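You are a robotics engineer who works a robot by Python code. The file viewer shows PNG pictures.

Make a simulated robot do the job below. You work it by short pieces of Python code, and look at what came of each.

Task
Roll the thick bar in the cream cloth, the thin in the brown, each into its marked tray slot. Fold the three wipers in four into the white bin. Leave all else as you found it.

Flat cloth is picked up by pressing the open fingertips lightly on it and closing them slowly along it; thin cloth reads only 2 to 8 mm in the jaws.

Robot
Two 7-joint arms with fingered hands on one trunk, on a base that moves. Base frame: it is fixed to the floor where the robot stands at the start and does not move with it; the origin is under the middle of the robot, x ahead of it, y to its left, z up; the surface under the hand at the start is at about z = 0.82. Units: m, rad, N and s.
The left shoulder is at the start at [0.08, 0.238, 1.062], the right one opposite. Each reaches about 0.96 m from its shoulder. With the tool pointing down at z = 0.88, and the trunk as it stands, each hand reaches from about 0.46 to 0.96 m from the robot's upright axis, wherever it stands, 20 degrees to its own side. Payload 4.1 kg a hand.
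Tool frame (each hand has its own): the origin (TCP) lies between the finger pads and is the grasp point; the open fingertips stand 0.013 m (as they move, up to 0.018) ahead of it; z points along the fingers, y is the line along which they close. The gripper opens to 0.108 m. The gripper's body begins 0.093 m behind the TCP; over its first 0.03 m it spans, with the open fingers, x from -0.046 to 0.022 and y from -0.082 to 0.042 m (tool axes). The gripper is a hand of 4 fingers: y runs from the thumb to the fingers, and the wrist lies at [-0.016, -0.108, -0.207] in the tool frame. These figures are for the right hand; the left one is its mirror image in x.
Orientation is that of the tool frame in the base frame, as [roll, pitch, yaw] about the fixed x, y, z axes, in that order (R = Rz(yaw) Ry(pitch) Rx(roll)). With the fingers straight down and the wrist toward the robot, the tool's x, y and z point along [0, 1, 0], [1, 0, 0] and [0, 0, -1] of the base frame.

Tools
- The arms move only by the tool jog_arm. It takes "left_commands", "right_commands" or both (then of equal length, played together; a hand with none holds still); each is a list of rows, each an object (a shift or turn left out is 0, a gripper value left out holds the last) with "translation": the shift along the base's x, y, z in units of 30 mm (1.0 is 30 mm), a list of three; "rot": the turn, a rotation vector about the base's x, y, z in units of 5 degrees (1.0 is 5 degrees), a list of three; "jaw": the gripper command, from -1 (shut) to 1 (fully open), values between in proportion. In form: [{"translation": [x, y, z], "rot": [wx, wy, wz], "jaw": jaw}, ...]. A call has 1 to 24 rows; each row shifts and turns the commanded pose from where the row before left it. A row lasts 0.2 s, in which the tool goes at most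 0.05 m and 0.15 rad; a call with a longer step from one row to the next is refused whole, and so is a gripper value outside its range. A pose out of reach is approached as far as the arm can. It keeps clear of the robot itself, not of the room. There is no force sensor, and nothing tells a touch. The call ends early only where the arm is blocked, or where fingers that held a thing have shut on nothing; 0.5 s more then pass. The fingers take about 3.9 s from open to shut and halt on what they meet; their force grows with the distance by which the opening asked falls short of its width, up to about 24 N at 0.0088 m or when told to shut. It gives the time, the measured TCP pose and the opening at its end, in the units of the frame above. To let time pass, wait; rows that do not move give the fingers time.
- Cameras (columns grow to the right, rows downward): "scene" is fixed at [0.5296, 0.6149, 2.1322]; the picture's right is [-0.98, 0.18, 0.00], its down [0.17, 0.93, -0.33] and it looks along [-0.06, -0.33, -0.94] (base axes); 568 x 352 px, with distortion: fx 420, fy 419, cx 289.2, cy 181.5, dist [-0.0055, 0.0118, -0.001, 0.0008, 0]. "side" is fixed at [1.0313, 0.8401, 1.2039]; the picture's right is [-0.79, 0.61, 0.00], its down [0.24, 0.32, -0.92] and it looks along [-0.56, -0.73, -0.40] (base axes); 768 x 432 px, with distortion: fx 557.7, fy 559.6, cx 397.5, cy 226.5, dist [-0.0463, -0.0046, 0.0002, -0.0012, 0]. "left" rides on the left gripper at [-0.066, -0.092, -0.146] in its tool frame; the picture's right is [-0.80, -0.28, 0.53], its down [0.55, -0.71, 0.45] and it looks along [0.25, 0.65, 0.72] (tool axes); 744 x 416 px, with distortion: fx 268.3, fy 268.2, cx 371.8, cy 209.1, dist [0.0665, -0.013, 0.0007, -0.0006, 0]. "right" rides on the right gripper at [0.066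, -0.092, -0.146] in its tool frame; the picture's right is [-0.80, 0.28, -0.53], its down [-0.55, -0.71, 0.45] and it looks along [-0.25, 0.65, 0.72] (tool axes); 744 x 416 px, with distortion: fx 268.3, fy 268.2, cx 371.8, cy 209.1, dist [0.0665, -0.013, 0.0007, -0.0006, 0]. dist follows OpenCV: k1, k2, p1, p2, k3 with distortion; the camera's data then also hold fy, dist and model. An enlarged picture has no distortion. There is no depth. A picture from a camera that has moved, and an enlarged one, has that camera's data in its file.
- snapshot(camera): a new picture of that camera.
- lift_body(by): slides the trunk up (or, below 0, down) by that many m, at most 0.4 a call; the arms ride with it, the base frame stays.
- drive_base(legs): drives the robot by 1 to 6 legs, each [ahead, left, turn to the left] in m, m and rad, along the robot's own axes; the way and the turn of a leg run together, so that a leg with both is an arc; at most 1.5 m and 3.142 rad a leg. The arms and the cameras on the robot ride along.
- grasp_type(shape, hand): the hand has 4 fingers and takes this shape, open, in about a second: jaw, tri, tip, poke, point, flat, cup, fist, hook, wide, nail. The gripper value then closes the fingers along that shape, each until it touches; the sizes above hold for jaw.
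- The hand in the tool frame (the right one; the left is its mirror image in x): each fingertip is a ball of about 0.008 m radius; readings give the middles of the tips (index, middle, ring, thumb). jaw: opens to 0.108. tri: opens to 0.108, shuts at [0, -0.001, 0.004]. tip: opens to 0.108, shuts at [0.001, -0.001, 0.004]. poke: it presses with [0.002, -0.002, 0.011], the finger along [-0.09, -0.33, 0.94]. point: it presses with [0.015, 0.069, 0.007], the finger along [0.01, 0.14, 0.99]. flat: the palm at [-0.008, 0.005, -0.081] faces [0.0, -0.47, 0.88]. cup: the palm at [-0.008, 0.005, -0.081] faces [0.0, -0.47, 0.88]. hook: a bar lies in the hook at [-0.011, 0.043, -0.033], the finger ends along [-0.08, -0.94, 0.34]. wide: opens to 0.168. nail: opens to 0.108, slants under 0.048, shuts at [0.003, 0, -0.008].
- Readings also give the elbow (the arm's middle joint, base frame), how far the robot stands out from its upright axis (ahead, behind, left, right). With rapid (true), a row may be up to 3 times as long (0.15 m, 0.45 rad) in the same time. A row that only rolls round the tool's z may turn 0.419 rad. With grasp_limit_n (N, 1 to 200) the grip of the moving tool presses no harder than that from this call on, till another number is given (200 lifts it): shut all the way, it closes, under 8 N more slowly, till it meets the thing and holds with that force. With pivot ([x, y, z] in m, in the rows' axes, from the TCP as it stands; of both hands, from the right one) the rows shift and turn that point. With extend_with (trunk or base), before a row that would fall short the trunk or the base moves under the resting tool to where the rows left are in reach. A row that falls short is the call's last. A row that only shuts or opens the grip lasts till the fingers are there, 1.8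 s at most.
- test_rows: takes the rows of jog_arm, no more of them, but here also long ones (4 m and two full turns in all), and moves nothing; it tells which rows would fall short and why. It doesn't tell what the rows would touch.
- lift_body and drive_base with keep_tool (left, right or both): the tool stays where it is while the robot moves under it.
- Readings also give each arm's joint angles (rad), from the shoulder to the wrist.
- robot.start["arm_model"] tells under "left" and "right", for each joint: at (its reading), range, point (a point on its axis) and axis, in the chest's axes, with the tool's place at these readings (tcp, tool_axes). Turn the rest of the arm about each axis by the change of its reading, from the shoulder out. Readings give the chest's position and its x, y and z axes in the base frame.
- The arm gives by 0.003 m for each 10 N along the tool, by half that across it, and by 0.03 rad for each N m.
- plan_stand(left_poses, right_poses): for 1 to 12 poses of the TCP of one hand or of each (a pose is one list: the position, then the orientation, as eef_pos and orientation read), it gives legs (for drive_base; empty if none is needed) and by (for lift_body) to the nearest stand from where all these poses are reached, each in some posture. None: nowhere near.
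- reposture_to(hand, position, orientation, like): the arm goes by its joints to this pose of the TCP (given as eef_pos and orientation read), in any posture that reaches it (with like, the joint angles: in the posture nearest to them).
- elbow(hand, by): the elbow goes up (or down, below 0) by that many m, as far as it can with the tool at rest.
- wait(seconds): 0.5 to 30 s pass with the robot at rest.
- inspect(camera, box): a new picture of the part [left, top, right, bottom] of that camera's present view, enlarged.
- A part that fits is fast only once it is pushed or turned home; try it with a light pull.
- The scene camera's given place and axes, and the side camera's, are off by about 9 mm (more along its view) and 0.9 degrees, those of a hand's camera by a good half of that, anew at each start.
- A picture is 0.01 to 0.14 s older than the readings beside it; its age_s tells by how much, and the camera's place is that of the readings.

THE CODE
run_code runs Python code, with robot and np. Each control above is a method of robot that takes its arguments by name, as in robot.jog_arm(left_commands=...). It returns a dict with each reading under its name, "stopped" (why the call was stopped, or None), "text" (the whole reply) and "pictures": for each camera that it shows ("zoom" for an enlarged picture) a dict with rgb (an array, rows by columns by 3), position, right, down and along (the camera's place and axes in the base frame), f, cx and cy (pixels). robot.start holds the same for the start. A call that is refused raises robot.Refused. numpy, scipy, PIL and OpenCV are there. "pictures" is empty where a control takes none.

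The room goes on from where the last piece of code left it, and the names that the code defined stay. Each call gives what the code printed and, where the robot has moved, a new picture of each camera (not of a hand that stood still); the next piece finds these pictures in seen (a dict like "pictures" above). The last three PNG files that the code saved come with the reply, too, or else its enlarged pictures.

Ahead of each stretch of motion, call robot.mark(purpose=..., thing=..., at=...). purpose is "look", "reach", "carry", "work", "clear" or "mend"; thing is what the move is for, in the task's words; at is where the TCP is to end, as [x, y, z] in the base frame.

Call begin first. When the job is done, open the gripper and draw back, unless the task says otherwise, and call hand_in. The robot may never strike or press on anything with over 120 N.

Request:
begin()

```text
The code runs in /workdir/runs/start0.
time: 0.0
left_eef_pos: [0.5017, 0.3572, 0.9633]
left_orientation: [-3.14, 0.002, 1.571]
left_gripper_width: 0.1076
left_shape: jaw
left_fingertips: [[-0.009, 0.0603, 0.004], [0.0103, 0.0618, 0.0038], [0.0273, 0.0621, 0.0004], [0.0073, -0.061, 0.0024]]
left_joint angles: [0.492, 1.124, 0.059, 2.484, 1.152, -1.88, 0.929]
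left_elbow: [0.23, 0.571, 0.942]
right_eef_pos: [0.672, -0.0568, 0.9952]
right_orientation: [-3.14, 0.0, 1.569]
right_gripper_width: 0.1078
right_shape: jaw
right_fingertips: [[0.0088, 0.0607, 0.0044], [-0.0105, 0.0627, 0.0041], [-0.0279, 0.0619, -0.0008], [-0.0073, -0.0612, 0.0019]]
right_joint angles: [1.635, 0.82, -1.127, 1.562, -1.944, 1.477, -2.058]
right_elbow: [0.436, -0.38, 1.165]
trunk travel left (down, up): [-0.566, 0.374]
robot x, y, heading: [0.0026, 0.0022, -0.001]
stands out: [0.75, 0.29, 0.66, 0.45]
chest position: [0.0042, 0.0012, 1.0595]
chest axes: [[1.0, 0.0, -0.004], [0.0, 1.0, -0.0011], [0.004, 0.0011, 1.0]]
at 0 s; pictures: scene, right, left, side
```

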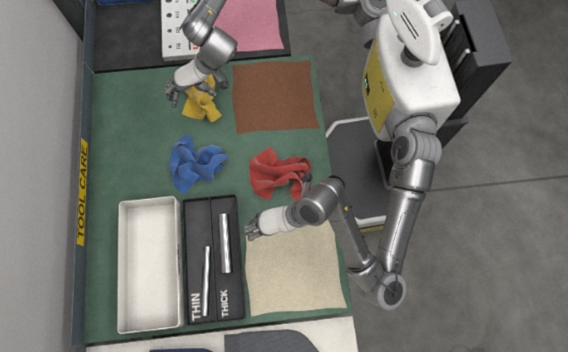

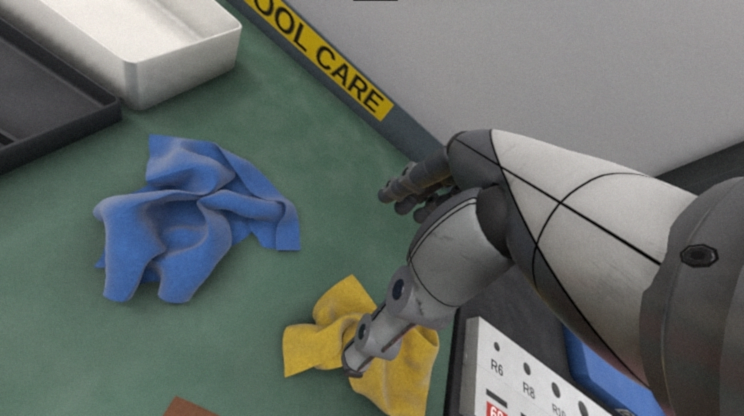

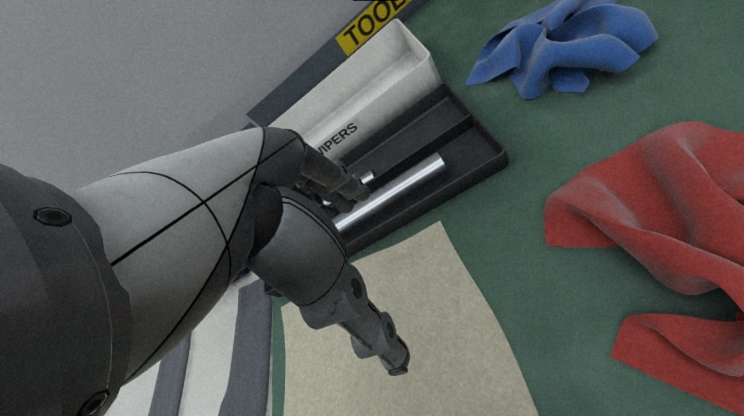

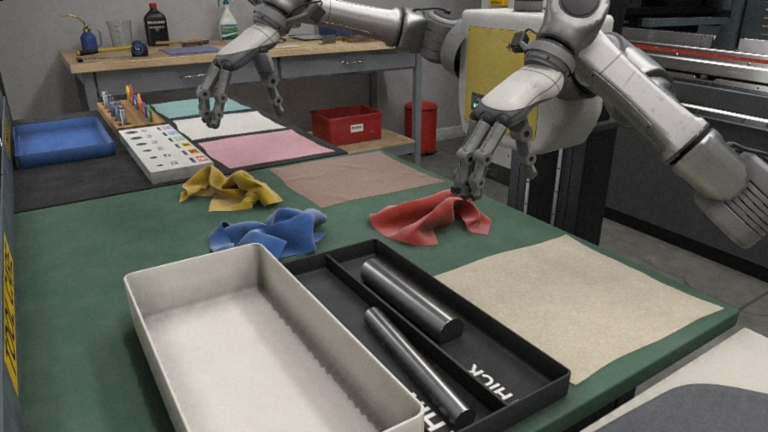

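```python
import numpy as np, cv2
from PIL import Image
print(robot.start.keys())
for k,v in robot.start['pictures'].items():
    print(k,{a:(b if a!='rgb' else b.shape) for a,b in v.items()})
print(robot.start['arm_model'])
r=robot.inspect(camera='scene',box=[70,40,370,350])
z=r['pictures']['zoom']; print({a:(b if a!='rgb' else b.shape) for a,b in z.items()})
print(r['text'])
```

```text
dict_keys(['stopped', 'text', 'time', 'left_eef_pos', 'left_orientation', 'left_gripper_width', 'left_shape', 'left_fingertips', 'left_joint angles', 'left_elbow', 'right_eef_pos', 'right_orientation', 'right_gripper_width', 'right_shape', 'right_fingertips', 'right_joint angles', 'right_elbow', 'trunk travel left (down, up)', 'robot x, y, heading', 'stands out', 'chest position', 'chest axes', 'pictures', 'arm_model'])
scene {'position': array([0.5296, 0.6149, 2.1322]), 'right': array([-0.9828,  0.1845,  0.    ]), 'down': array([ 0.1741,  0.9275, -0.3309]), 'along': array([-0.0611, -0.3252, -0.9437]), 'f': 420.0, 'cx': 289.2, 'cy': 181.5, 'fy': 419.0, 'dist': array([-0.0055,  0.0118, -0.001 ,  0.0008,  0.    ]), 'model': 'radial', 'age_s': 0.067, 'rgb': (352, 568, 3)}
right {'position': array([0.5808, 0.0084, 1.1404]), 'right': array([ 0.2832, -0.7974,  0.5328]), 'down': array([-0.7063, -0.5493, -0.4466]), 'along': array([ 0.6488, -0.2498, -0.7188]), 'f': 268.3, 'cx': 371.8, 'cy': 209.1, 'fy': 268.2, 'dist': array([ 0.0665, -0.013 ,  0.0007, -0.0006,  0.    ]), 'model': 'radial', 'age_s': 0.068, 'rgb': (416, 744, 3)}
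left {'position': array([0.4095, 0.2914, 1.1095]), 'right': array([-0.283 , -0.7988, -0.5309]), 'down': array([-0.707 ,  0.5477, -0.4473]), 'along': array([ 0.6481,  0.2487, -0.7198]), 'f': 268.3, 'cx': 371.8, 'cy': 209.1, 'fy': 268.2, 'dist': array([ 0.0665, -0.013 ,  0.0007, -0.0006,  0.    ]), 'model': 'radial', 'age_s': 0.079, 'rgb': (416, 744, 3)}
side {'position': array([1.0313, 0.8401, 1.2039]), 'right': array([-0.793 ,  0.6093,  0.    ]), 'down': array([ 0.2445,  0.3182, -0.9159]), 'along': array([-0.5581, -0.7263, -0.4013]), 'f': 557.7, 'cx': 397.5, 'cy': 226.5, 'fy': 559.6, 'dist': array([-0.0463, -0.0046,  0.0002, -0.0012,  0.    ]), 'model': 'radial', 'age_s': 0.087, 'rgb': (432, 768, 3)}
{'left': {'at': [0.49218, 1.12382, 0.05934, 2.48343, 1.15209, -1.87937, 0.92904], 'range': [[-1.15192, 2.96706], [-0.40143, 2.56563], [-2.56563, 2.56563], [0.03491, 2.51327], [-2.86234, 2.86234], [-2.00713, 2.00713], [-3.00197, 3.00197]], 'point': [[0.0658, 0.1645, 0.0007], [0.0761, 0.2373, 0.0033], [0.1131, 0.3382, -0.0372], [0.2265, 0.57, -0.116], [0.2826, 0.5035, -0.0483], [0.3845, 0.371, 0.1151], [0.4179, 0.3711, 0.0714]], 'axis': [[0.0012, -0.955, -0.2966], [0.8795, -0.1401, 0.4547], [-0.3224, -0.8783, 0.353], [0.4014, -0.4646, -0.7893], [-0.2692, 0.7639, -0.5865], [-0.6366, -0.5982, -0.4868], [-0.6068, -0.0011, 0.7949]], 'slides': [False, False, False, False, False, False, False], 'tcp': [0.494, 0.3551, -0.0912], 'tool_axes': [[-0.0003, 1.0, 0.0012], [1.0, 0.0003, 0.0062], [0.0062, 0.0012, -1.0]]}, 'right': {'at': [1.63468, 0.82083, -1.12678, 1.56224, -1.94395, 1.4769, -2.05705], 'range': [[-1.15192, 2.96706], [-0.40143, 2.56563], [-2.56563, 2.56563], [0.03491, 2.51327], [-2.86234, 2.86234], [-2.00713, 2.00713], [-3.00197, 3.00197]], 'point': [[0.0658, -0.1668, 0.0004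], [0.0874, -0.2336, 0.0225], [0.1867, -0.2864, 0.0458], [0.4318, -0.3816, 0.1067], [0.5041, -0.3034, 0.1352], [0.5544, -0.0755, 0.1474], [0.5878, -0.0754, 0.1037]], 'axis': [[-0.0012, -0.9557, 0.2945], [0.0676, -0.2939, -0.9535], [0.8649, -0.4592, 0.2028], [-0.2747, -0.0947, 0.9569], [0.4276, 0.8793, 0.2098], [-0.7018, 0.4692, -0.5361], [0.6074, 0.0008, -0.7944]], 'slides': [False, False, False, False, False, False, False], 'tcp': [0.6641, -0.059, -0.0588], 'tool_axes': [[0.0012, 1.0, 0.0019], [1.0, -0.0012, 0.007], [0.007, 0.0019, -1.0]]}}
{'position': array([0.5296, 0.6149, 2.1322]), 'right': array([-0.9828,  0.1845,  0.    ]), 'down': array([ 0.1741,  0.9275, -0.3309]), 'along': array([-0.0611, -0.3252, -0.9437]), 'f': 473.8, 'cx': 333.8, 'cy': 159.8, 'age_s': 0.067, 'rgb': (351, 568, 3)}
1.13 times; it has an f, cx and cy of its own
at 0 s; pictures: 002_zoom.png
```

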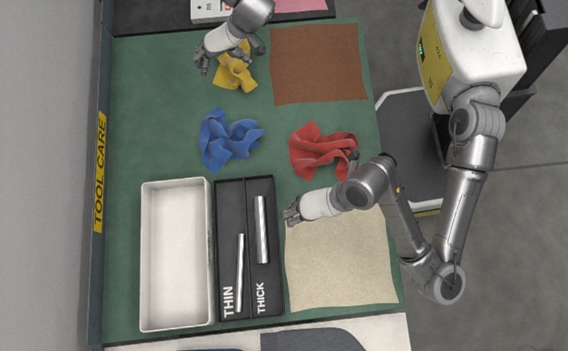

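```python
import os
from scipy.spatial.transform import Rotation as Rot
def K(p): return np.array([[p['f'],0,p['cx']],[0,p.get('fy',p['f']),p['cy']],[0,0,1.]])
def D(p): return np.array(p.get('dist',np.zeros(5)),float)
def Rc(p): return np.array([p['right'],p['down'],p['along']],float)
def proj(p,P):
    P=np.asarray(P,float).reshape(-1,3)
    c=(P-p['position'])@Rc(p).T
    x=c[:,0]/c[:,2]; y=c[:,1]/c[:,2]; k1,k2,p1,p2,k3=D(p)
    r2=x*x+y*y; s=1+k1*r2+k2*r2**2+k3*r2**3
    xd=x*s+2*p1*x*y+p2*(r2+2*x*x); yd=y*s+p1*(r2+2*y*y)+2*p2*x*y
    uv=np.stack([xd*p['f']+p['cx'],yd*p.get('fy',p['f'])+p['cy']],1)
    uv[(c[:,2]<0.01)|(r2>3.5)]=-1e4
    return uv
def ray(p,uv):
    q=cv2.undistortPointsIter(np.array(uv,float).reshape(-1,1,2),K(p),D(p),None,None,(3,50,1e-9)).reshape(-1,2)
    d=np.c_[q,np.ones(len(q))]@Rc(p)
    return d/np.linalg.norm(d,axis=1,keepdims=True)
def bp(p,uv,z=0.82):
    d=ray(p,uv); t=(z-p['position'][2])/d[:,2]
    return p['position']+d*t[:,None]
def tri(obs):
    A=np.zeros((3,3));b=np.zeros(3);L=[]
    for p,uv in obs:
        d=ray(p,uv)[0];M=np.eye(3)-np.outer(d,d);A+=M;b+=M@p['position'];L.append((M,p['position']))
    X=np.linalg.solve(A,b)
    return X,[float(np.linalg.norm(M@(X-o))) for M,o in L]
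def ortho(p,x0,x1,y0,y1,z=0.82,s=1000,grid=0.05,name=None):
    # image up = +x, image left = +y
    H=int((x1-x0)*s);W=int((y1-y0)*s)
    xs=x1-(np.arange(H)+.5)/s; ys=y1-(np.arange(W)+.5)/s
    X,Y=np.meshgrid(xs,ys,indexing='ij')
    uv=proj(p,np.stack([X,Y,np.full_like(X,z)],-1)).reshape(H,W,2).astype(np.float32)
    im=cv2.remap(np.ascontiguousarray(p['rgb']),uv[...,0],uv[...,1],cv2.INTER_CUBIC)
    raw=im.copy()
    if grid:
        ov=im.copy()
        for x in np.arange(np.ceil(x0/grid-1e-6)*grid,x1,grid):
            r=int((x1-x)*s);cv2.line(ov,(0,r),(W,r),(255,255,255),1)
        for y in np.arange(np.ceil(y0/grid-1e-6)*grid,y1,grid):
            c=int((y1-y)*s);cv2.line(ov,(c,0),(c,H),(255,255,255),1)
        im=cv2.addWeighted(ov,.25,im,.75,0)
        for x in np.arange(np.ceil(x0/grid-1e-6)*grid,x1,grid):
            r=int((x1-x)*s);cv2.putText(im,'%.2f'%x,(2,r-2),0,.4,(0,255,255),1)
        for y in np.arange(np.ceil(y0/grid-1e-6)*grid,y1,grid):
            c=int((y1-y)*s);cv2.putText(im,'%.2f'%y,(c+2,12),0,.4,(0,255,255),1)
    if name: Image.fromarray(im).save(name)
    return im if grid else raw
S0=robot.start['pictures']
z=robot.inspect(camera='scene',box=[70,50,370,345])['pictures']['zoom']
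ortho(S0['scene'],0.2,1.15,-0.45,0.65,s=1000,name='o1.png')
za=robot.inspect(camera='scene',box=[150,50,340,168])['pictures']['zoom']
zb=robot.inspect(camera='scene',box=[150,120,340,238])['pictures']['zoom']
zc=robot.inspect(camera='scene',box=[100,185,360,345])['pictures']['zoom']
Image.fromarray(np.vstack([za['rgb'][:, :560],zb['rgb'][:, :560],zc['rgb'][:, :560]])).resize((840,int(1.5*(za['rgb'].shape[0]+zb['rgb'].shape[0]+zc['rgb'].shape[0])))).save('z.png')
```

```text
at 0 s; pictures: o1.png, z.png
```

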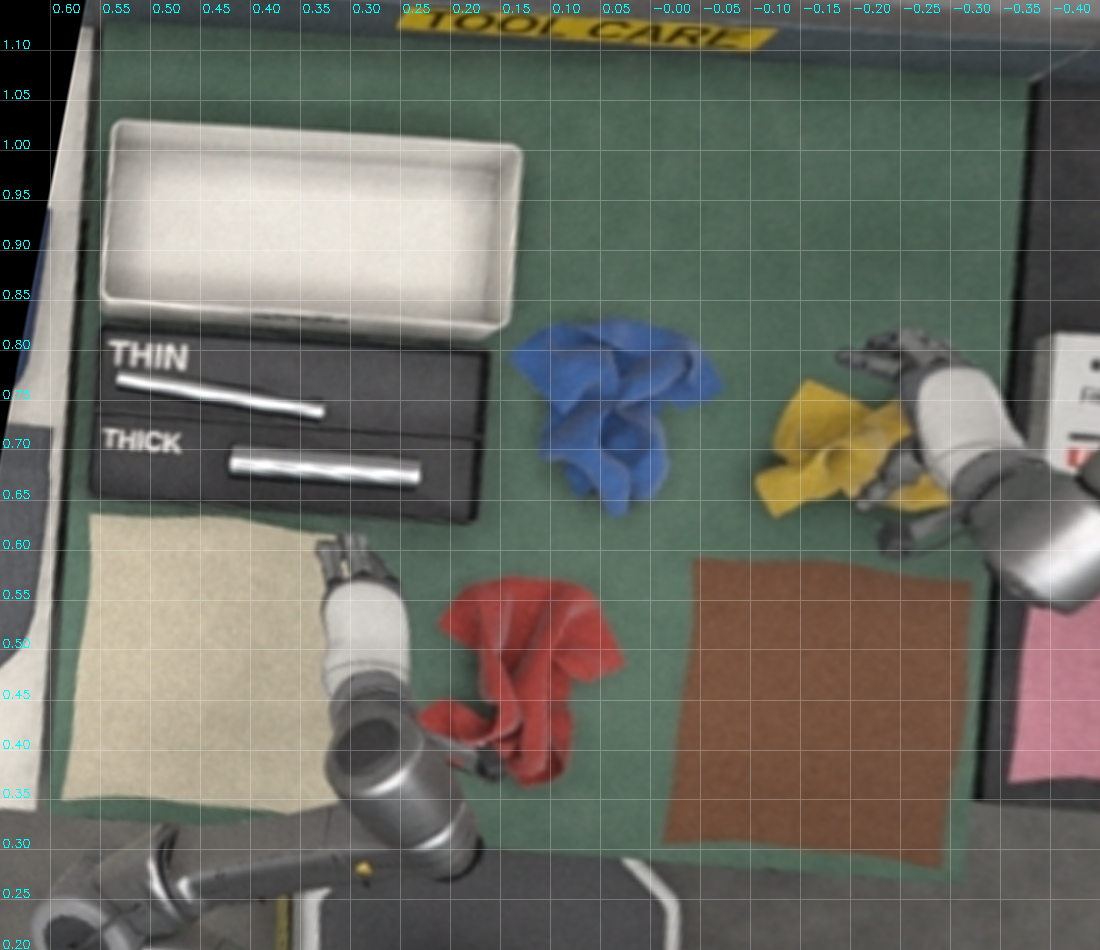

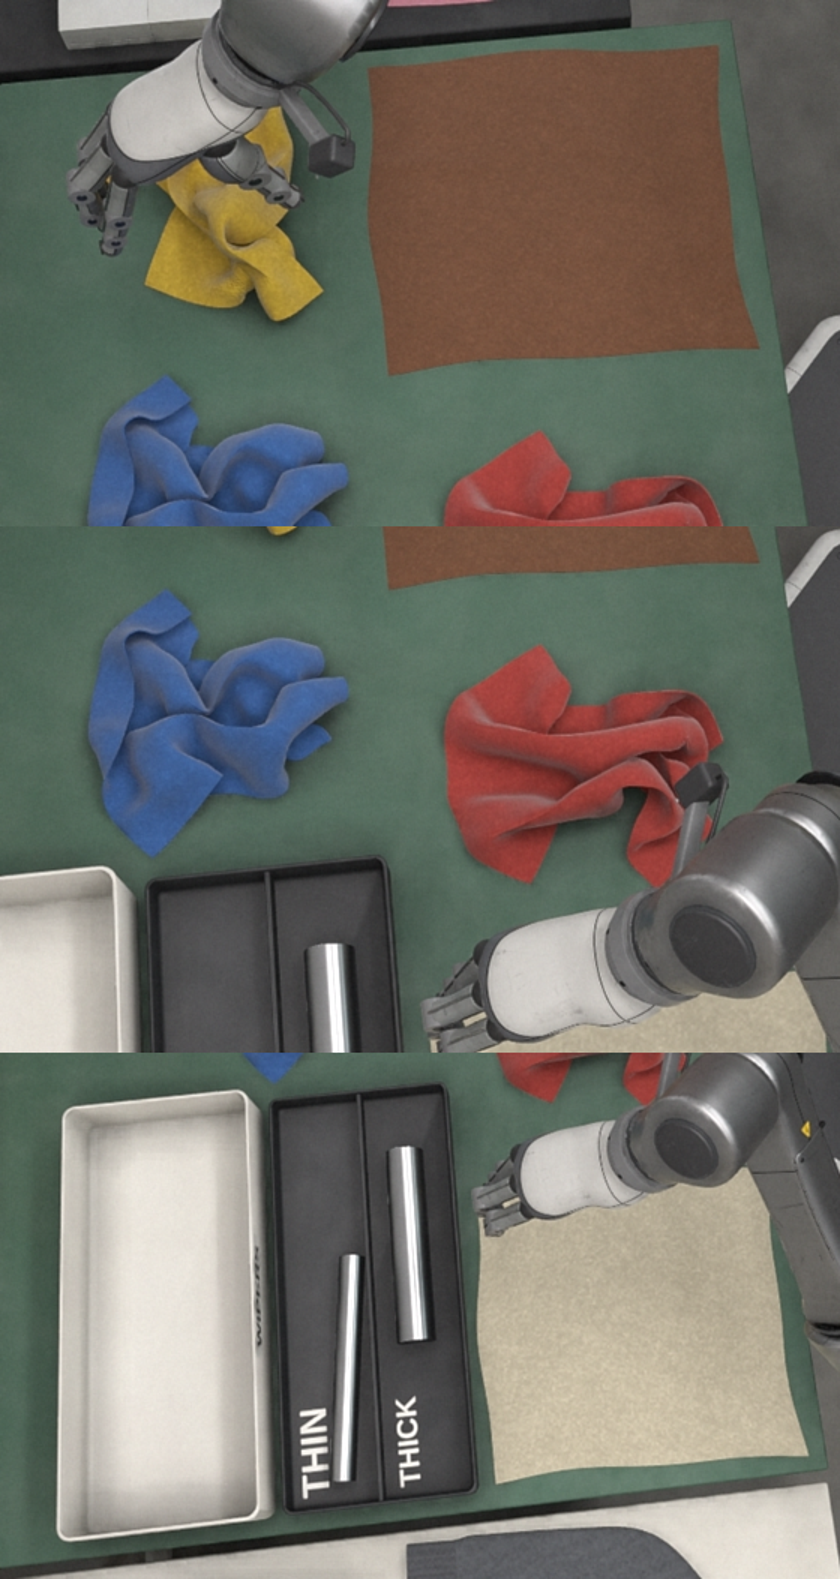

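```python
def zoom(cam,box): return robot.inspect(camera=cam,box=[int(b) for b in box])['pictures']['zoom']
def save(ims,name,cols=1,scale=1):
    ims=[i['rgb'] if isinstance(i,dict) else i for i in ims]
    H=max(i.shape[0] for i in ims);W=max(i.shape[1] for i in ims)
    rows=(len(ims)+cols-1)//cols
    out=np.zeros((H*rows,W*cols,3),np.uint8)
    for k,i in enumerate(ims): out[(k//cols)*H:(k//cols)*H+i.shape[0],(k%cols)*W:(k%cols)*W+i.shape[1]]=i
    if scale!=1: out=cv2.resize(out,None,fx=scale,fy=scale,interpolation=cv2.INTER_CUBIC)
    Image.fromarray(out).save(name)
s1=zoom('side',[270,225,600,432]); s2=zoom('side',[160,140,340,270]); s3=zoom('side',[340,160,520,260]); s4=zoom('side',[420,210,768,400])
save([s1,s2,s3,s4],'a.png',2)
r1=zoom('right',[70,120,330,320]); r2=zoom('right',[260,260,470,416]); l1=zoom('left',[300,20,560,260]); l2=zoom('left',[450,0,680,110])
save([r1,r2,l1,l2],'b.png',2)
c1=zoom('scene',[160,130,240,200]); c2=zoom('scene',[235,135,325,205]); c3=zoom('scene',[160,65,240,130]); c4=zoom('scene',[170,190,260,330])
save([c1,c2,c3,c4],'c.png',2,1.3)
```

```text
at 0 s; pictures: a.png, b.png, c.png
```

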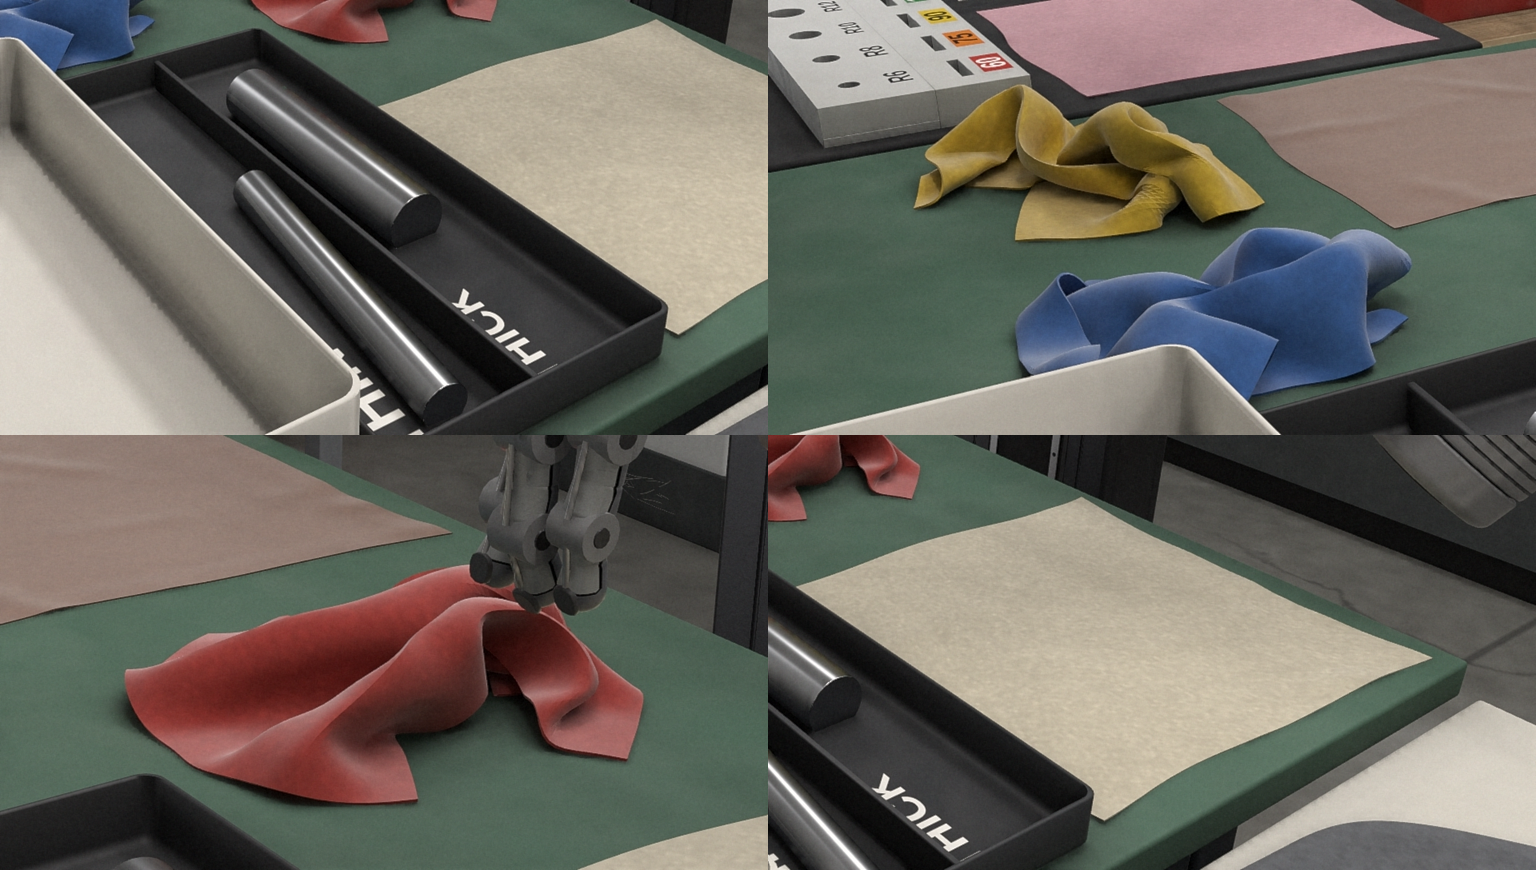

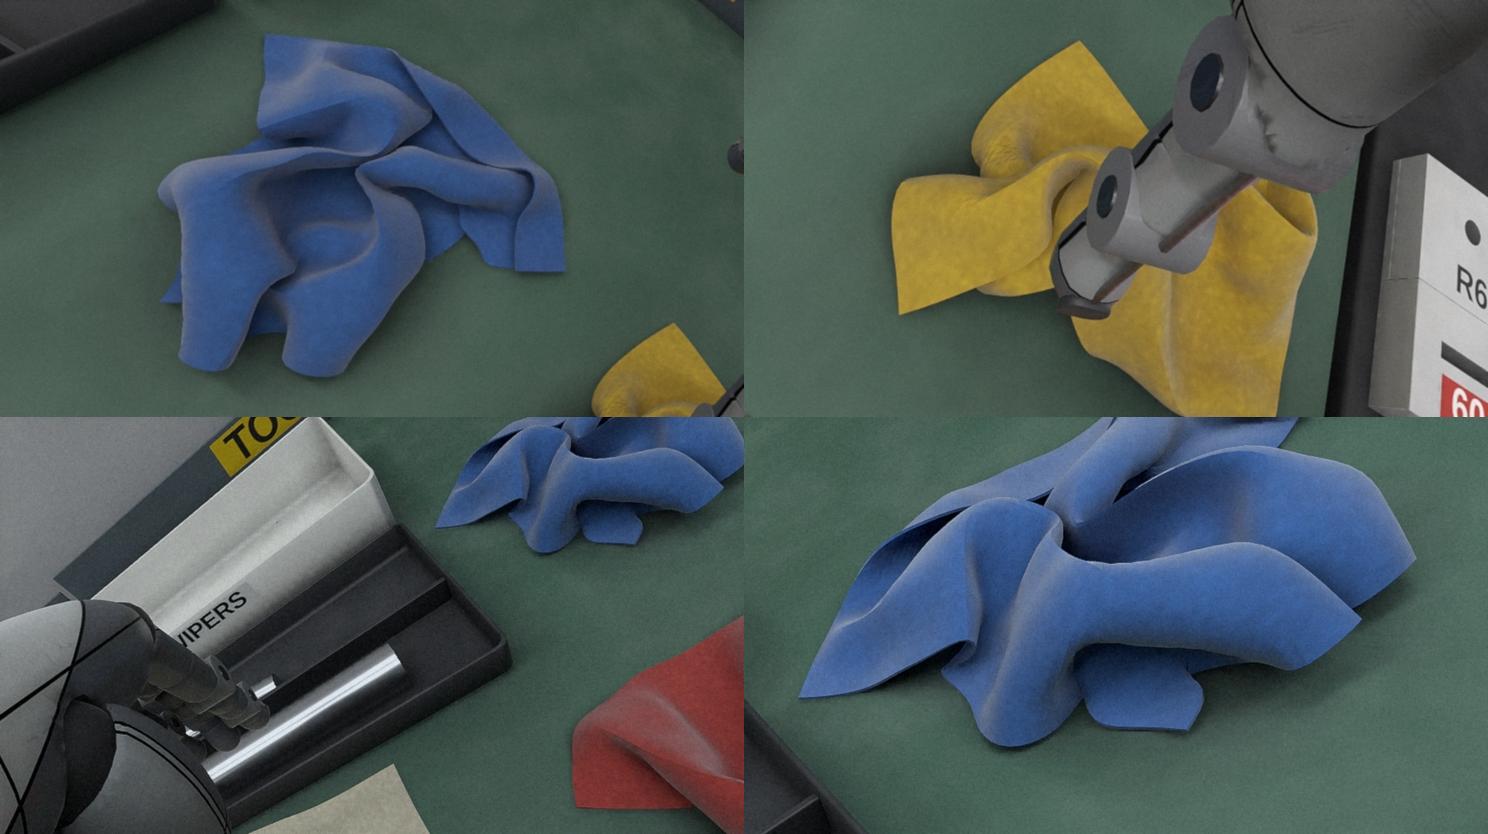

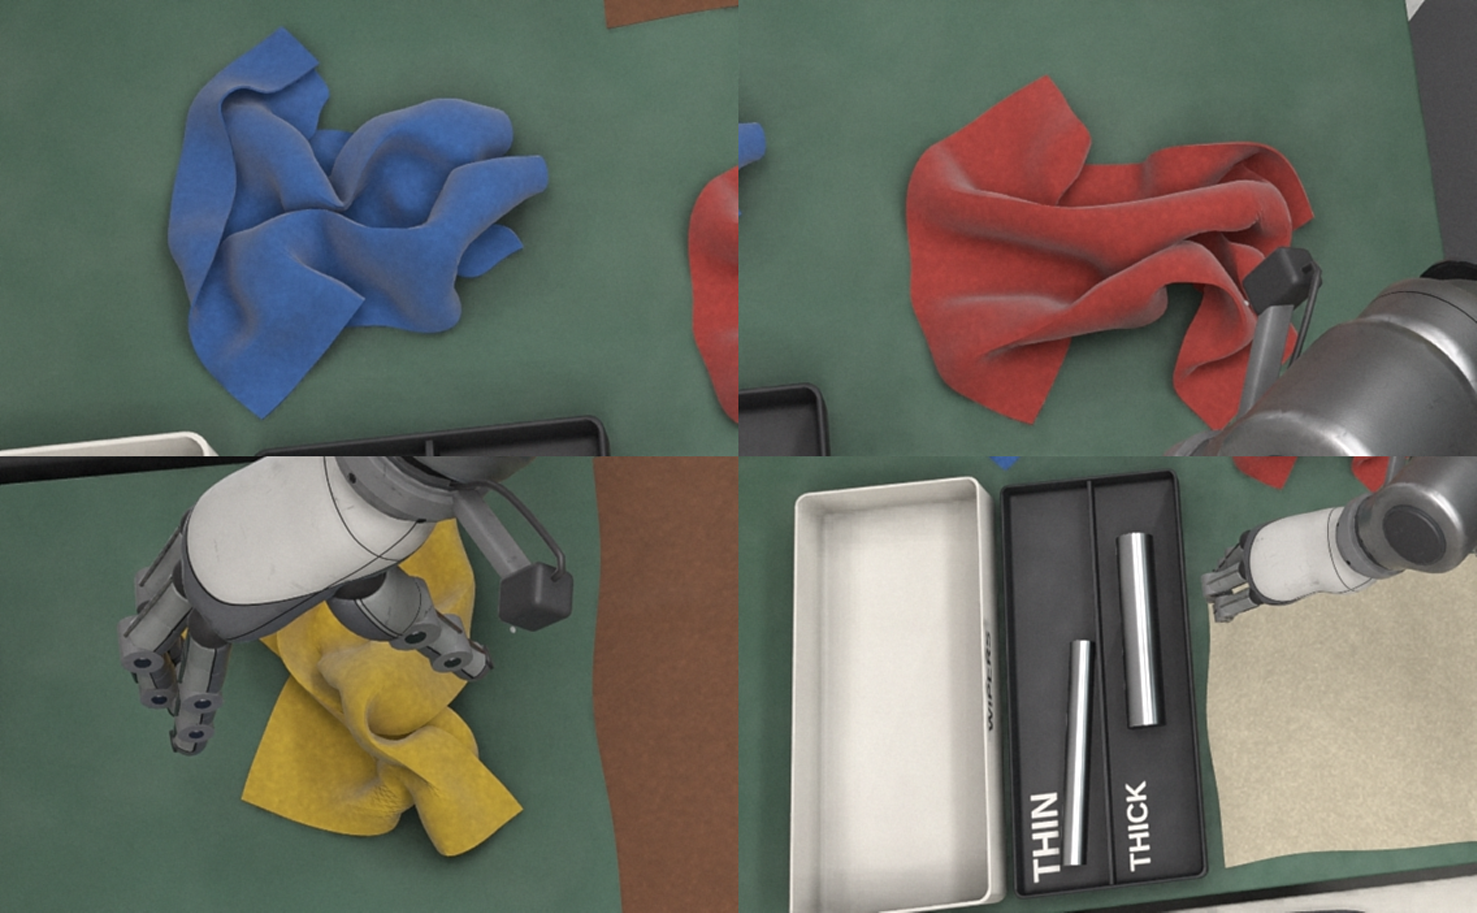

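```python
from scipy.optimize import least_squares
def tag(p,cam): p['cam']=cam; return p
for k in S0: tag(S0[k],k)
for p in (s1,s2,s3,s4): tag(p,'side')
for p in (r1,r2): tag(p,'right')
for p in (l1,l2): tag(p,'left')
for p in (c1,c2,c3,c4,za,zb,zc): tag(p,'scene')
print([p['rgb'].shape for p in (s1,s2,s3,s4,r1,r2,l1,l2,c1,c2,c3,c4,za,zb,zc)])
Hs=max(p['rgb'].shape[0] for p in (s1,s2,s3,s4)); Hr=max(p['rgb'].shape[0] for p in (r1,r2,l1,l2)); Hc=max(p['rgb'].shape[0] for p in (c1,c2,c3,c4))
def A(x,y):
    k=int(x>=768)+2*int(y>=Hs); return ([s1,s2,s3,s4][k],(x%768,y%Hs))
def B(x,y):
    k=int(x>=744)+2*int(y>=Hr); return ([r1,r2,l1,l2][k],(x%744,y%Hr))
def C(x,y):
    x=(x+.5)/1.3-.5;y=(y+.5)/1.3-.5;k=int(x>=568)+2*int(y>=Hc); return ([c1,c2,c3,c4][k],(x%568,y%Hc))
def Z(x,y):
    x=x/1.5;y=y/1.5
    for p in (za,zb,zc):
        if y<p['rgb'].shape[0]: return (p,(x,y))
        y-=p['rgb'].shape[0]
OBS={
'brFL':[A(1394,228),C(608,28),(S0['right'],(177,397))],
'brFR':[A(1218,100),Z(369,69)],
'brNL':[A(451,533),Z(759,348)],
'crNL':[A(1431,657),Z(808,1455)],
'crFL':[A(1105,820),C(1226,867)],
'redB':[C(1032,424),A(416,799),B(576,806)],
'redC':[C(1215,430),A(628,759),(S0['left'],(611,355))],
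'blA':[C(262,418),B(265,35),B(799,697)],
'blB':[C(282,28),B(565,271)],
'blC':[C(522,247),B(161,302),B(1189,730),A(1408,319)],
'yeA':[C(242,799),B(1079,41),A(1016,239)],
'yeB':[C(522,810),B(899,314),A(1264,204)],
}
for k,o in OBS.items():
    X,e=tri(o); print(k,X.round(4),np.round(e,4))
CAL={k:np.zeros(6) for k in ('scene','side','left','right')}
def cal(p,c=None):
    if p.get('caled') and c is None: return p
    c=CAL[p['cam']] if c is None else c
    R=Rot.from_rotvec(c[:3]).as_matrix()@Rc(p)
    q=dict(p); q['position']=p['position']+Rc(p).T@c[3:]; q['right'],q['down'],q['along']=R; q['caled']=True
    return q
FLAT=['brFL','brFR','brNL','crNL','crFL']; KNOWN={}
def BA():
    names=list(OBS); cams=list(CAL)
    x0=np.r_[np.concatenate([CAL[c] for c in cams]),0.82,np.concatenate([KNOWN[n][0] if n in KNOWN else (tri([(cal(p),u) for p,u in OBS[n]])[0] if len(OBS[n])>1 else bp(cal(OBS[n][0][0]),OBS[n][0][1])[0]) for n in names])]
    def res(x):
        cc={c:x[6*i:6*i+6] for i,c in enumerate(cams)}; h=x[24]; P=x[25:].reshape(-1,3); r=[]
        for c in cams:
            s=1 if c in('scene','side') else .55
            r+=list(cc[c][:3]/(0.009*s))+list(cc[c][3:]/(0.006*s))
        r.append((h-.82)/.006)
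        for n,X in zip(names,P):
            for p,u in OBS[n]:
                q=cal(p,cc[p['cam']]); d=np.linalg.norm(X-q['position'])
                sig=np.hypot(1.2,0.0006*p['f']/d)
                r+=list((proj(q,X)[0]-u)/sig)
            if n in FLAT: r.append((X[2]-h)/.0007)
            if n in KNOWN: r+=list((X-KNOWN[n][0])/KNOWN[n][1])
        return np.array(r)
    s=least_squares(res,x0,loss='soft_l1',x_scale=0.01)
    for i,c in enumerate(cams): CAL[c]=s.x[6*i:6*i+6]; print(c,np.degrees(CAL[c][:3]).round(2),(CAL[c][3:]*1000).round(1))
    print('h',s.x[24],'cost',s.cost,len(s.fun))
    out={}
    for n,X in zip(names,s.x[25:].reshape(-1,3)):
        out[n]=X; print(n,X.round(4),[np.round(np.linalg.norm(proj(cal(p),X)[0]-u),1) for p,u in OBS[n]])
    return out
PT=BA()
```

```text
[(435, 768, 3), (435, 768, 3), (435, 768, 3), (435, 768, 3), (417, 744, 3), (417, 744, 3), (417, 744, 3), (417, 744, 3), (351, 568, 3), (351, 568, 3), (351, 568, 3), (351, 568, 3), (351, 568, 3), (351, 568, 3), (351, 568, 3)]
brFL [ 0.5762 -0.0116  0.8333] [0.021  0.0242 0.0056]
brFR [ 0.5481 -0.2982  0.8265] [0.023 0.023]
brNL [0.2919 0.0099 0.8264] [0.0217 0.0217]
crNL [0.3458 0.6051 0.8307] [0.017 0.017]
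crFL [0.6239 0.5782 0.8353] [0.0191 0.0191]
redB [0.5085 0.237  0.8287] [0.0248 0.017  0.008 ]
redC [0.4208 0.2575 0.8297] [0.0246 0.0192 0.0055]
blA [0.7793 0.1658 0.8241] [0.0239 0.0116 0.014 ]
blB [ 0.7409 -0.04    0.855 ] [0.0178 0.0178]
blC [0.634  0.1035 0.8301] [0.0281 0.0025 0.0108 0.0176]
yeA [ 0.7473 -0.1195  0.8331] [0.029  0.0123 0.0191]
yeB [ 0.6154 -0.0893  0.8329] [0.027  0.009  0.0206]
scene [ 0.85 -0.73  0.85] [ 2.5  3.5 10.1]
side [-0.05  0.49  0.39] [-6.2  6.2 -5.3]
left [-0.07 -0.09 -0.04] [-0.2 -0.4 -1.4]
right [-0.01 -0.04  0.02] [ 1.3  0.2 -2. ]
h 0.8184775783410566 cost 9.396045034572914 94
brFL [ 0.576  -0.0072  0.8184] [np.float64(0.2), np.float64(1.3), np.float64(0.7)]
brFR [ 0.555  -0.2783  0.8185] [np.float64(0.3), np.float64(0.2)]
brNL [0.2928 0.0181 0.8184] [np.float64(0.4), np.float64(0.2)]
crNL [0.3308 0.6099 0.8184] [np.float64(0.4), np.float64(0.6)]
crFL [0.6126 0.585  0.8187] [np.float64(0.7), np.float64(0.6)]
redB [0.5071 0.2414 0.8192] [np.float64(0.9), np.float64(1.2), np.float64(0.2)]
redC [0.4176 0.2608 0.8187] [np.float64(1.2), np.float64(3.2), np.float64(0.7)]
blA [0.7735 0.1759 0.8189] [np.float64(0.6), np.float64(0.3), np.float64(0.8)]
blB [ 0.7428 -0.0344  0.8192] [np.float64(0.3), np.float64(0.3)]
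blC [0.6344 0.1085 0.8212] [np.float64(0.9), np.float64(0.5), np.float64(0.7), np.float64(0.1)]
yeA [ 0.7506 -0.1135  0.8194] [np.float64(0.6), np.float64(0.5), np.float64(0.1)]
yeB [ 0.6165 -0.0857  0.8178] [np.float64(0.4), np.float64(0.2), np.float64(0.1)]
at 0 s; pictures: none, as the robot has not moved
```

```python
ST=robot.start
def Rm(o): return Rot.from_euler('xyz',o).as_matrix()
def tips(st,h): return np.array(st[h+'_eef_pos'])+np.array(st[h+'_fingertips'])@Rm(st[h+'_orientation']).T
def zoom(cam,box): return tag(robot.inspect(camera=cam,box=[int(round(b)) for b in box])['pictures']['zoom'],cam)
def snap(cam): return tag(robot.snapshot(camera=cam)['pictures'][cam],cam)
def zat(cam,P,half=0.1,base=None):
    b=cal(base if base is not None else (S0[cam] if cam in('scene','side') else snap(cam)))
    uv=proj(b,P)[0]; d=(np.array(P)-b['position'])@b['along']; H,W=b['rgb'].shape[:2]
    hh=min(max(half*b['f']/d,H/12),H/2); hw=hh*W/H
    u=np.clip(uv[0],hw,W-hw); v=np.clip(uv[1],hh,H-hh)
    return zoom(cam,[max(0,u-hw),max(0,v-hh),min(W,u+hw),min(H,v+hh)])
def draw(p,P,r=0.0,col=(0,255,255),im=None):
    im=(p['rgb'] if im is None else im).copy(); q=cal(p)
    for X in np.reshape(P,(-1,3)):
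        u=proj(q,X)[0]
        if u[0]<-1000: continue
        d=(X-q['position'])@q['along']
        cv2.circle(im,(int(round(u[0])),int(round(u[1]))),max(2,int(r*q['f']/d)),col,1,cv2.LINE_AA)
    return im
T=np.vstack([tips(ST,'left'),tips(ST,'right')])
ims=[]
for cam in('side','scene'):
    for h in('left','right'):
        ims.append(draw(zat(cam,ST[h+'_eef_pos'],0.07),T,0.008))
for h in('left','right'):
    ims.append(draw(zat(h,ST[h+'_eef_pos'],0.07,S0[h]),T,0.008))
save(ims,'a.png',2)
ortho(cal(zc),0.28,1.06,0.1,0.65,z=0.835,s=1400,name='o.png')
```

```text
at 0 s; pictures: a.png, o.png
```

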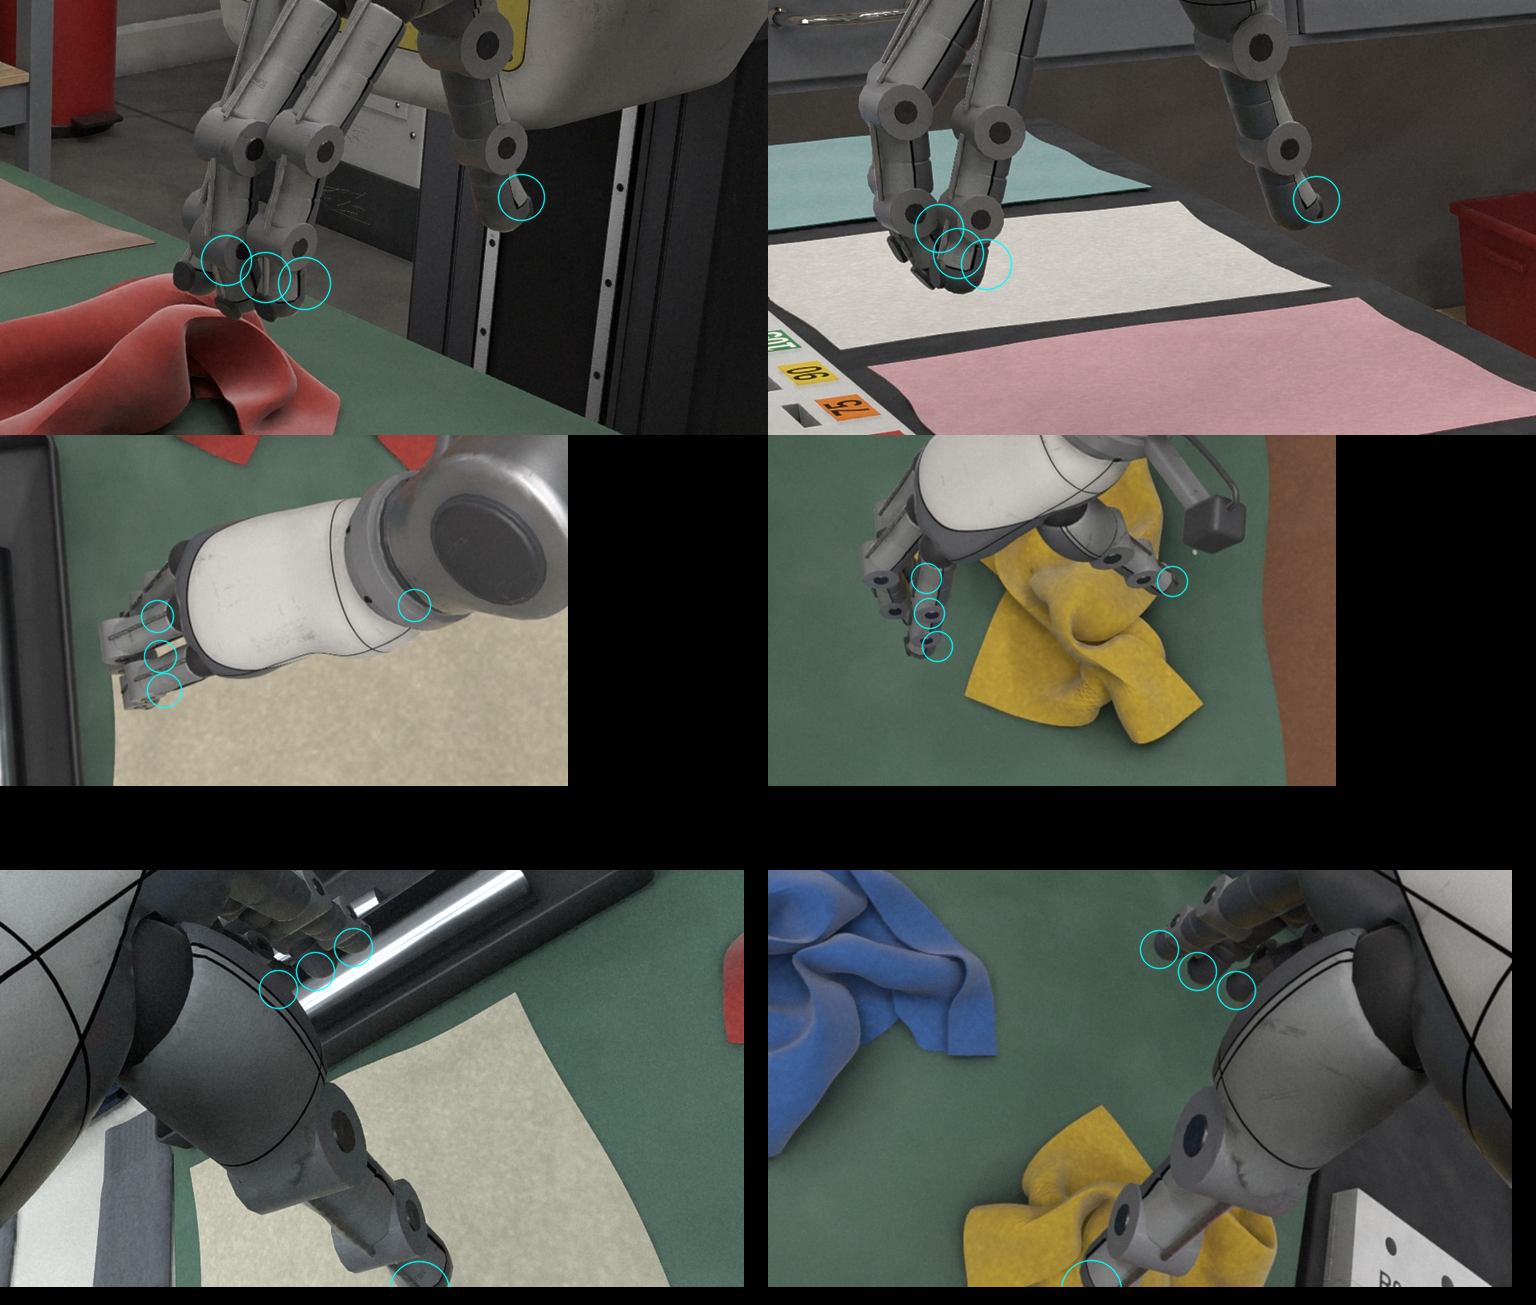

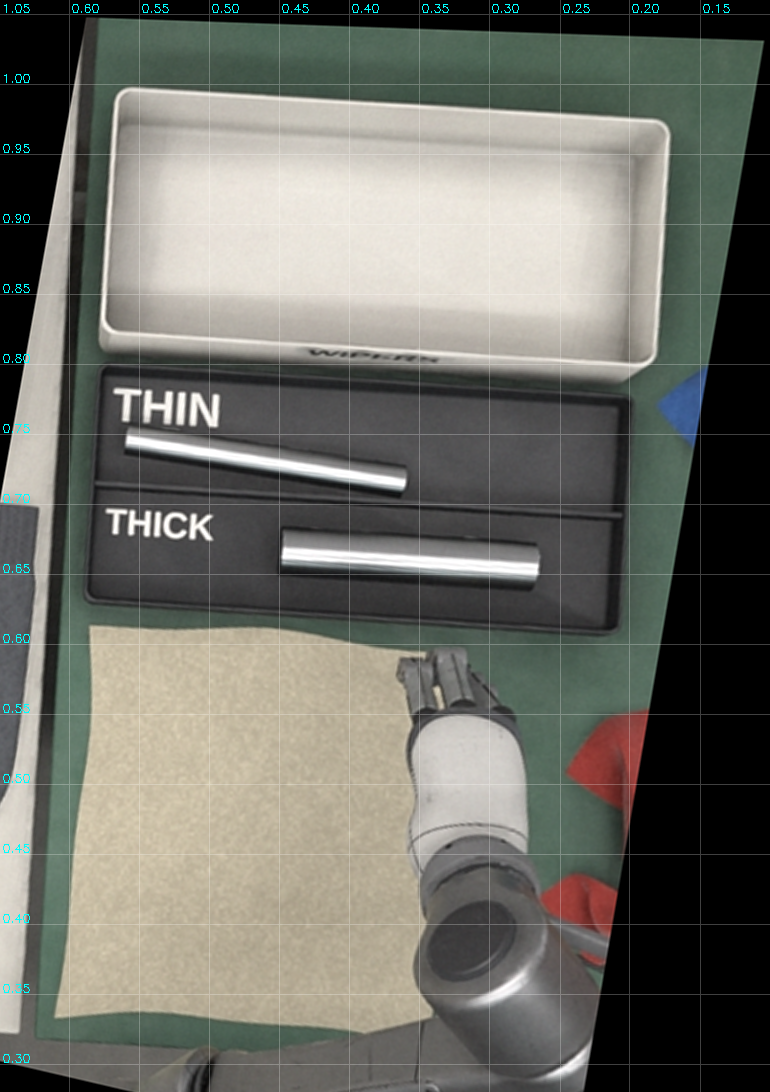

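```python
zs={(cam,h):zat(cam,ST[h+'_eef_pos'],0.07) for cam in('side','scene') for h in('left','right')}
zh={h:zat(h,ST[h+'_eef_pos'],0.07,S0[h]) for h in('left','right')}
TL=tips(ST,'left');TR=tips(ST,'right')
OBS['Lring']=[(zs['side','left'],(279,296))]; KNOWN['Lring']=(TL[2],.0012)
OBS['Lthumb']=[(zs['side','left'],(503,208)),(zh['left'],(422,1284-870))]; KNOWN['Lthumb']=(TL[3],.0012)
OBS['Lidx']=[(zh['left'],(351,944-870))]; KNOWN['Lidx']=(TL[0],.0012)
OBS['Rthumb']=[(zs['side','right'],(1297-768,207)),(zs['scene','right'],(1163-768,579-435)),(zh['right'],(1106-768,1285-870))]; KNOWN['Rthumb']=(TR[3],.0012)
OBS['Ridx']=[(zs['side','right'],(962-768,270)),(zs['scene','right'],(923-768,643-435)),(zh['right'],(1166-768,944-870))]; KNOWN['Ridx']=(TR[0],.0012)
OBS['Rring']=[(zh['right'],(1241-768,985-870))]; KNOWN['Rring']=(TR[2],.0012)
OBS['crFL'].append((zh['left'],(189,1167-870)))
PT=BA()
AM=robot.start['arm_model']
def fk(h,q,full=False):
    m=AM[h]; R=np.eye(3); t=np.zeros(3); pts=[];axs=[]
    for i in range(7):
        a=np.array(m['axis'][i]);a=a/np.linalg.norm(a);p=np.array(m['point'][i])
        pts.append(R@p+t);axs.append(R@a)
        Ri=Rot.from_rotvec(a*(q[i]-m['at'][i])).as_matrix()
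        t=t+R@(p-Ri@p);R=R@Ri
    P=R@np.array(m['tcp'])+t; Rt=R@np.array(m['tool_axes']).T
    return (P,Rt,np.array(pts),np.array(axs)) if full else (P,Rt)
def ik(h,P,R,q0,chest=None,it=80):
    chest=np.array(ST['chest position']) if chest is None else np.array(chest)
    P=np.array(P)-chest; q=np.array(q0,float); rg=np.array(AM[h]['range']); lo=rg[:,0]+.04;hi=rg[:,1]-.04
    for k in range(it):
        p,r,pts,axs=fk(h,q,True)
        e=np.r_[P-p,.3*Rot.from_matrix(R@r.T).as_rotvec()]
        if np.linalg.norm(e)<3e-4: break
        J=np.vstack([np.cross(axs,p-pts).T,.3*axs.T]); free=np.ones(7,bool)
        for _ in range(3):
            Jf=J*free; dq=Jf.T@np.linalg.solve(Jf@Jf.T+3e-4*np.eye(6),e)
            bad=((q<=lo+1e-6)&(dq<0))|((q>=hi-1e-6)&(dq>0))
            if not bad.any(): break
            free&=~bad
        dq*=min(1,.3/max(1e-9,np.abs(dq).max())); q=np.clip(q+dq,lo,hi)
    return q,np.linalg.norm(e),pts+chest
for h in('left','right'):
    p,r,pts,axs=fk(h,ST[h+'_joint angles'],True)
    print(h,p+ST['chest position'],'wrist in tool',(pts[5:]-p)@r,'axis7',axs[6]@r, np.linalg.norm(np.diff(pts,axis=0),axis=1))
```

```text
scene [ 0.93 -0.85  0.75] [ 4.3  2.5 12.1]
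side [-0.03  0.35  0.35] [-2.5  2.5 -2.7]
left [ 0.11 -0.02 -0.18] [-0.2  0.8 -3.4]
right [ 0.25  0.09 -0.05] [-1.4  0.2 -6.4]
h 0.8219438322193601 cost 20.275070216224996 136
brFL [ 0.5706 -0.0034  0.8219] [np.float64(0.2), np.float64(1.3), np.float64(1.0)]
brFR [ 0.549 -0.273  0.822] [np.float64(0.3), np.float64(0.3)]
brNL [0.2885 0.0224 0.8218] [np.float64(0.4), np.float64(0.3)]
crNL [0.3275 0.6117 0.8219] [np.float64(0.2), np.float64(0.2)]
crFL [0.6087 0.586  0.8222] [np.float64(1.4), np.float64(0.3), np.float64(1.2)]
redB [0.5026 0.2437 0.8228] [np.float64(1.2), np.float64(0.3), np.float64(1.6)]
redC [0.4137 0.2631 0.8221] [np.float64(0.5), np.float64(5.4), np.float64(2.7)]
blA [0.7677 0.1782 0.8213] [np.float64(0.9), np.float64(0.1), np.float64(0.6)]
blB [ 0.7365 -0.0309  0.8223] [np.float64(0.3), np.float64(0.3)]
blC [0.6291 0.1115 0.8244] [np.float64(0.7), np.float64(0.4), np.float64(0.8), np.float64(0.6)]
yeA [ 0.744  -0.1096  0.8227] [np.float64(0.5), np.float64(1.0), np.float64(0.3)]
yeB [ 0.6108 -0.0816  0.8213] [np.float64(0.3), np.float64(0.3), np.float64(0.3)]
Lring [0.5657 0.3836 0.9621] [np.float64(1.9)]
Lthumb [0.4402 0.3643 0.9604] [np.float64(3.2), np.float64(2.4)]
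Lidx [0.562  0.349  0.9595] [np.float64(0.7)]
Rthumb [ 0.6098 -0.0648  0.9933] [np.float64(0.4), np.float64(1.6), np.float64(2.6)]
Ridx [ 0.7332 -0.0479  0.9917] [np.float64(0.7), np.float64(1.4), np.float64(1.7)]
Rring [ 0.7343 -0.0842  0.996 ] [np.float64(0.7)]
left [0.49798678 0.3563363  0.96812832] wrist in tool [[ 0.01618041 -0.10821617 -0.20695982]
 [ 0.01621795 -0.07508708 -0.16305262]] axis7 [ 3.59186807e-05 -6.01849844e-01 -7.98634147e-01] [0.07357099 0.11484799 0.2698152  0.11023951 0.23375076 0.05500236]
right [ 0.66820979 -0.05743788  1.00064305] wrist in tool [[-0.01623987 -0.10823684 -0.20699922]
 [-0.01618281 -0.07514282 -0.16306526]] axis7 [1.95199340e-05 6.01836206e-01 7.98650621e-01] [0.0736017  0.11485304 0.26989972 0.11024872 0.23370353 0.05500236]
at 0 s; pictures: 028_zoom.png, 029_zoom.png, 030_zoom.png
```

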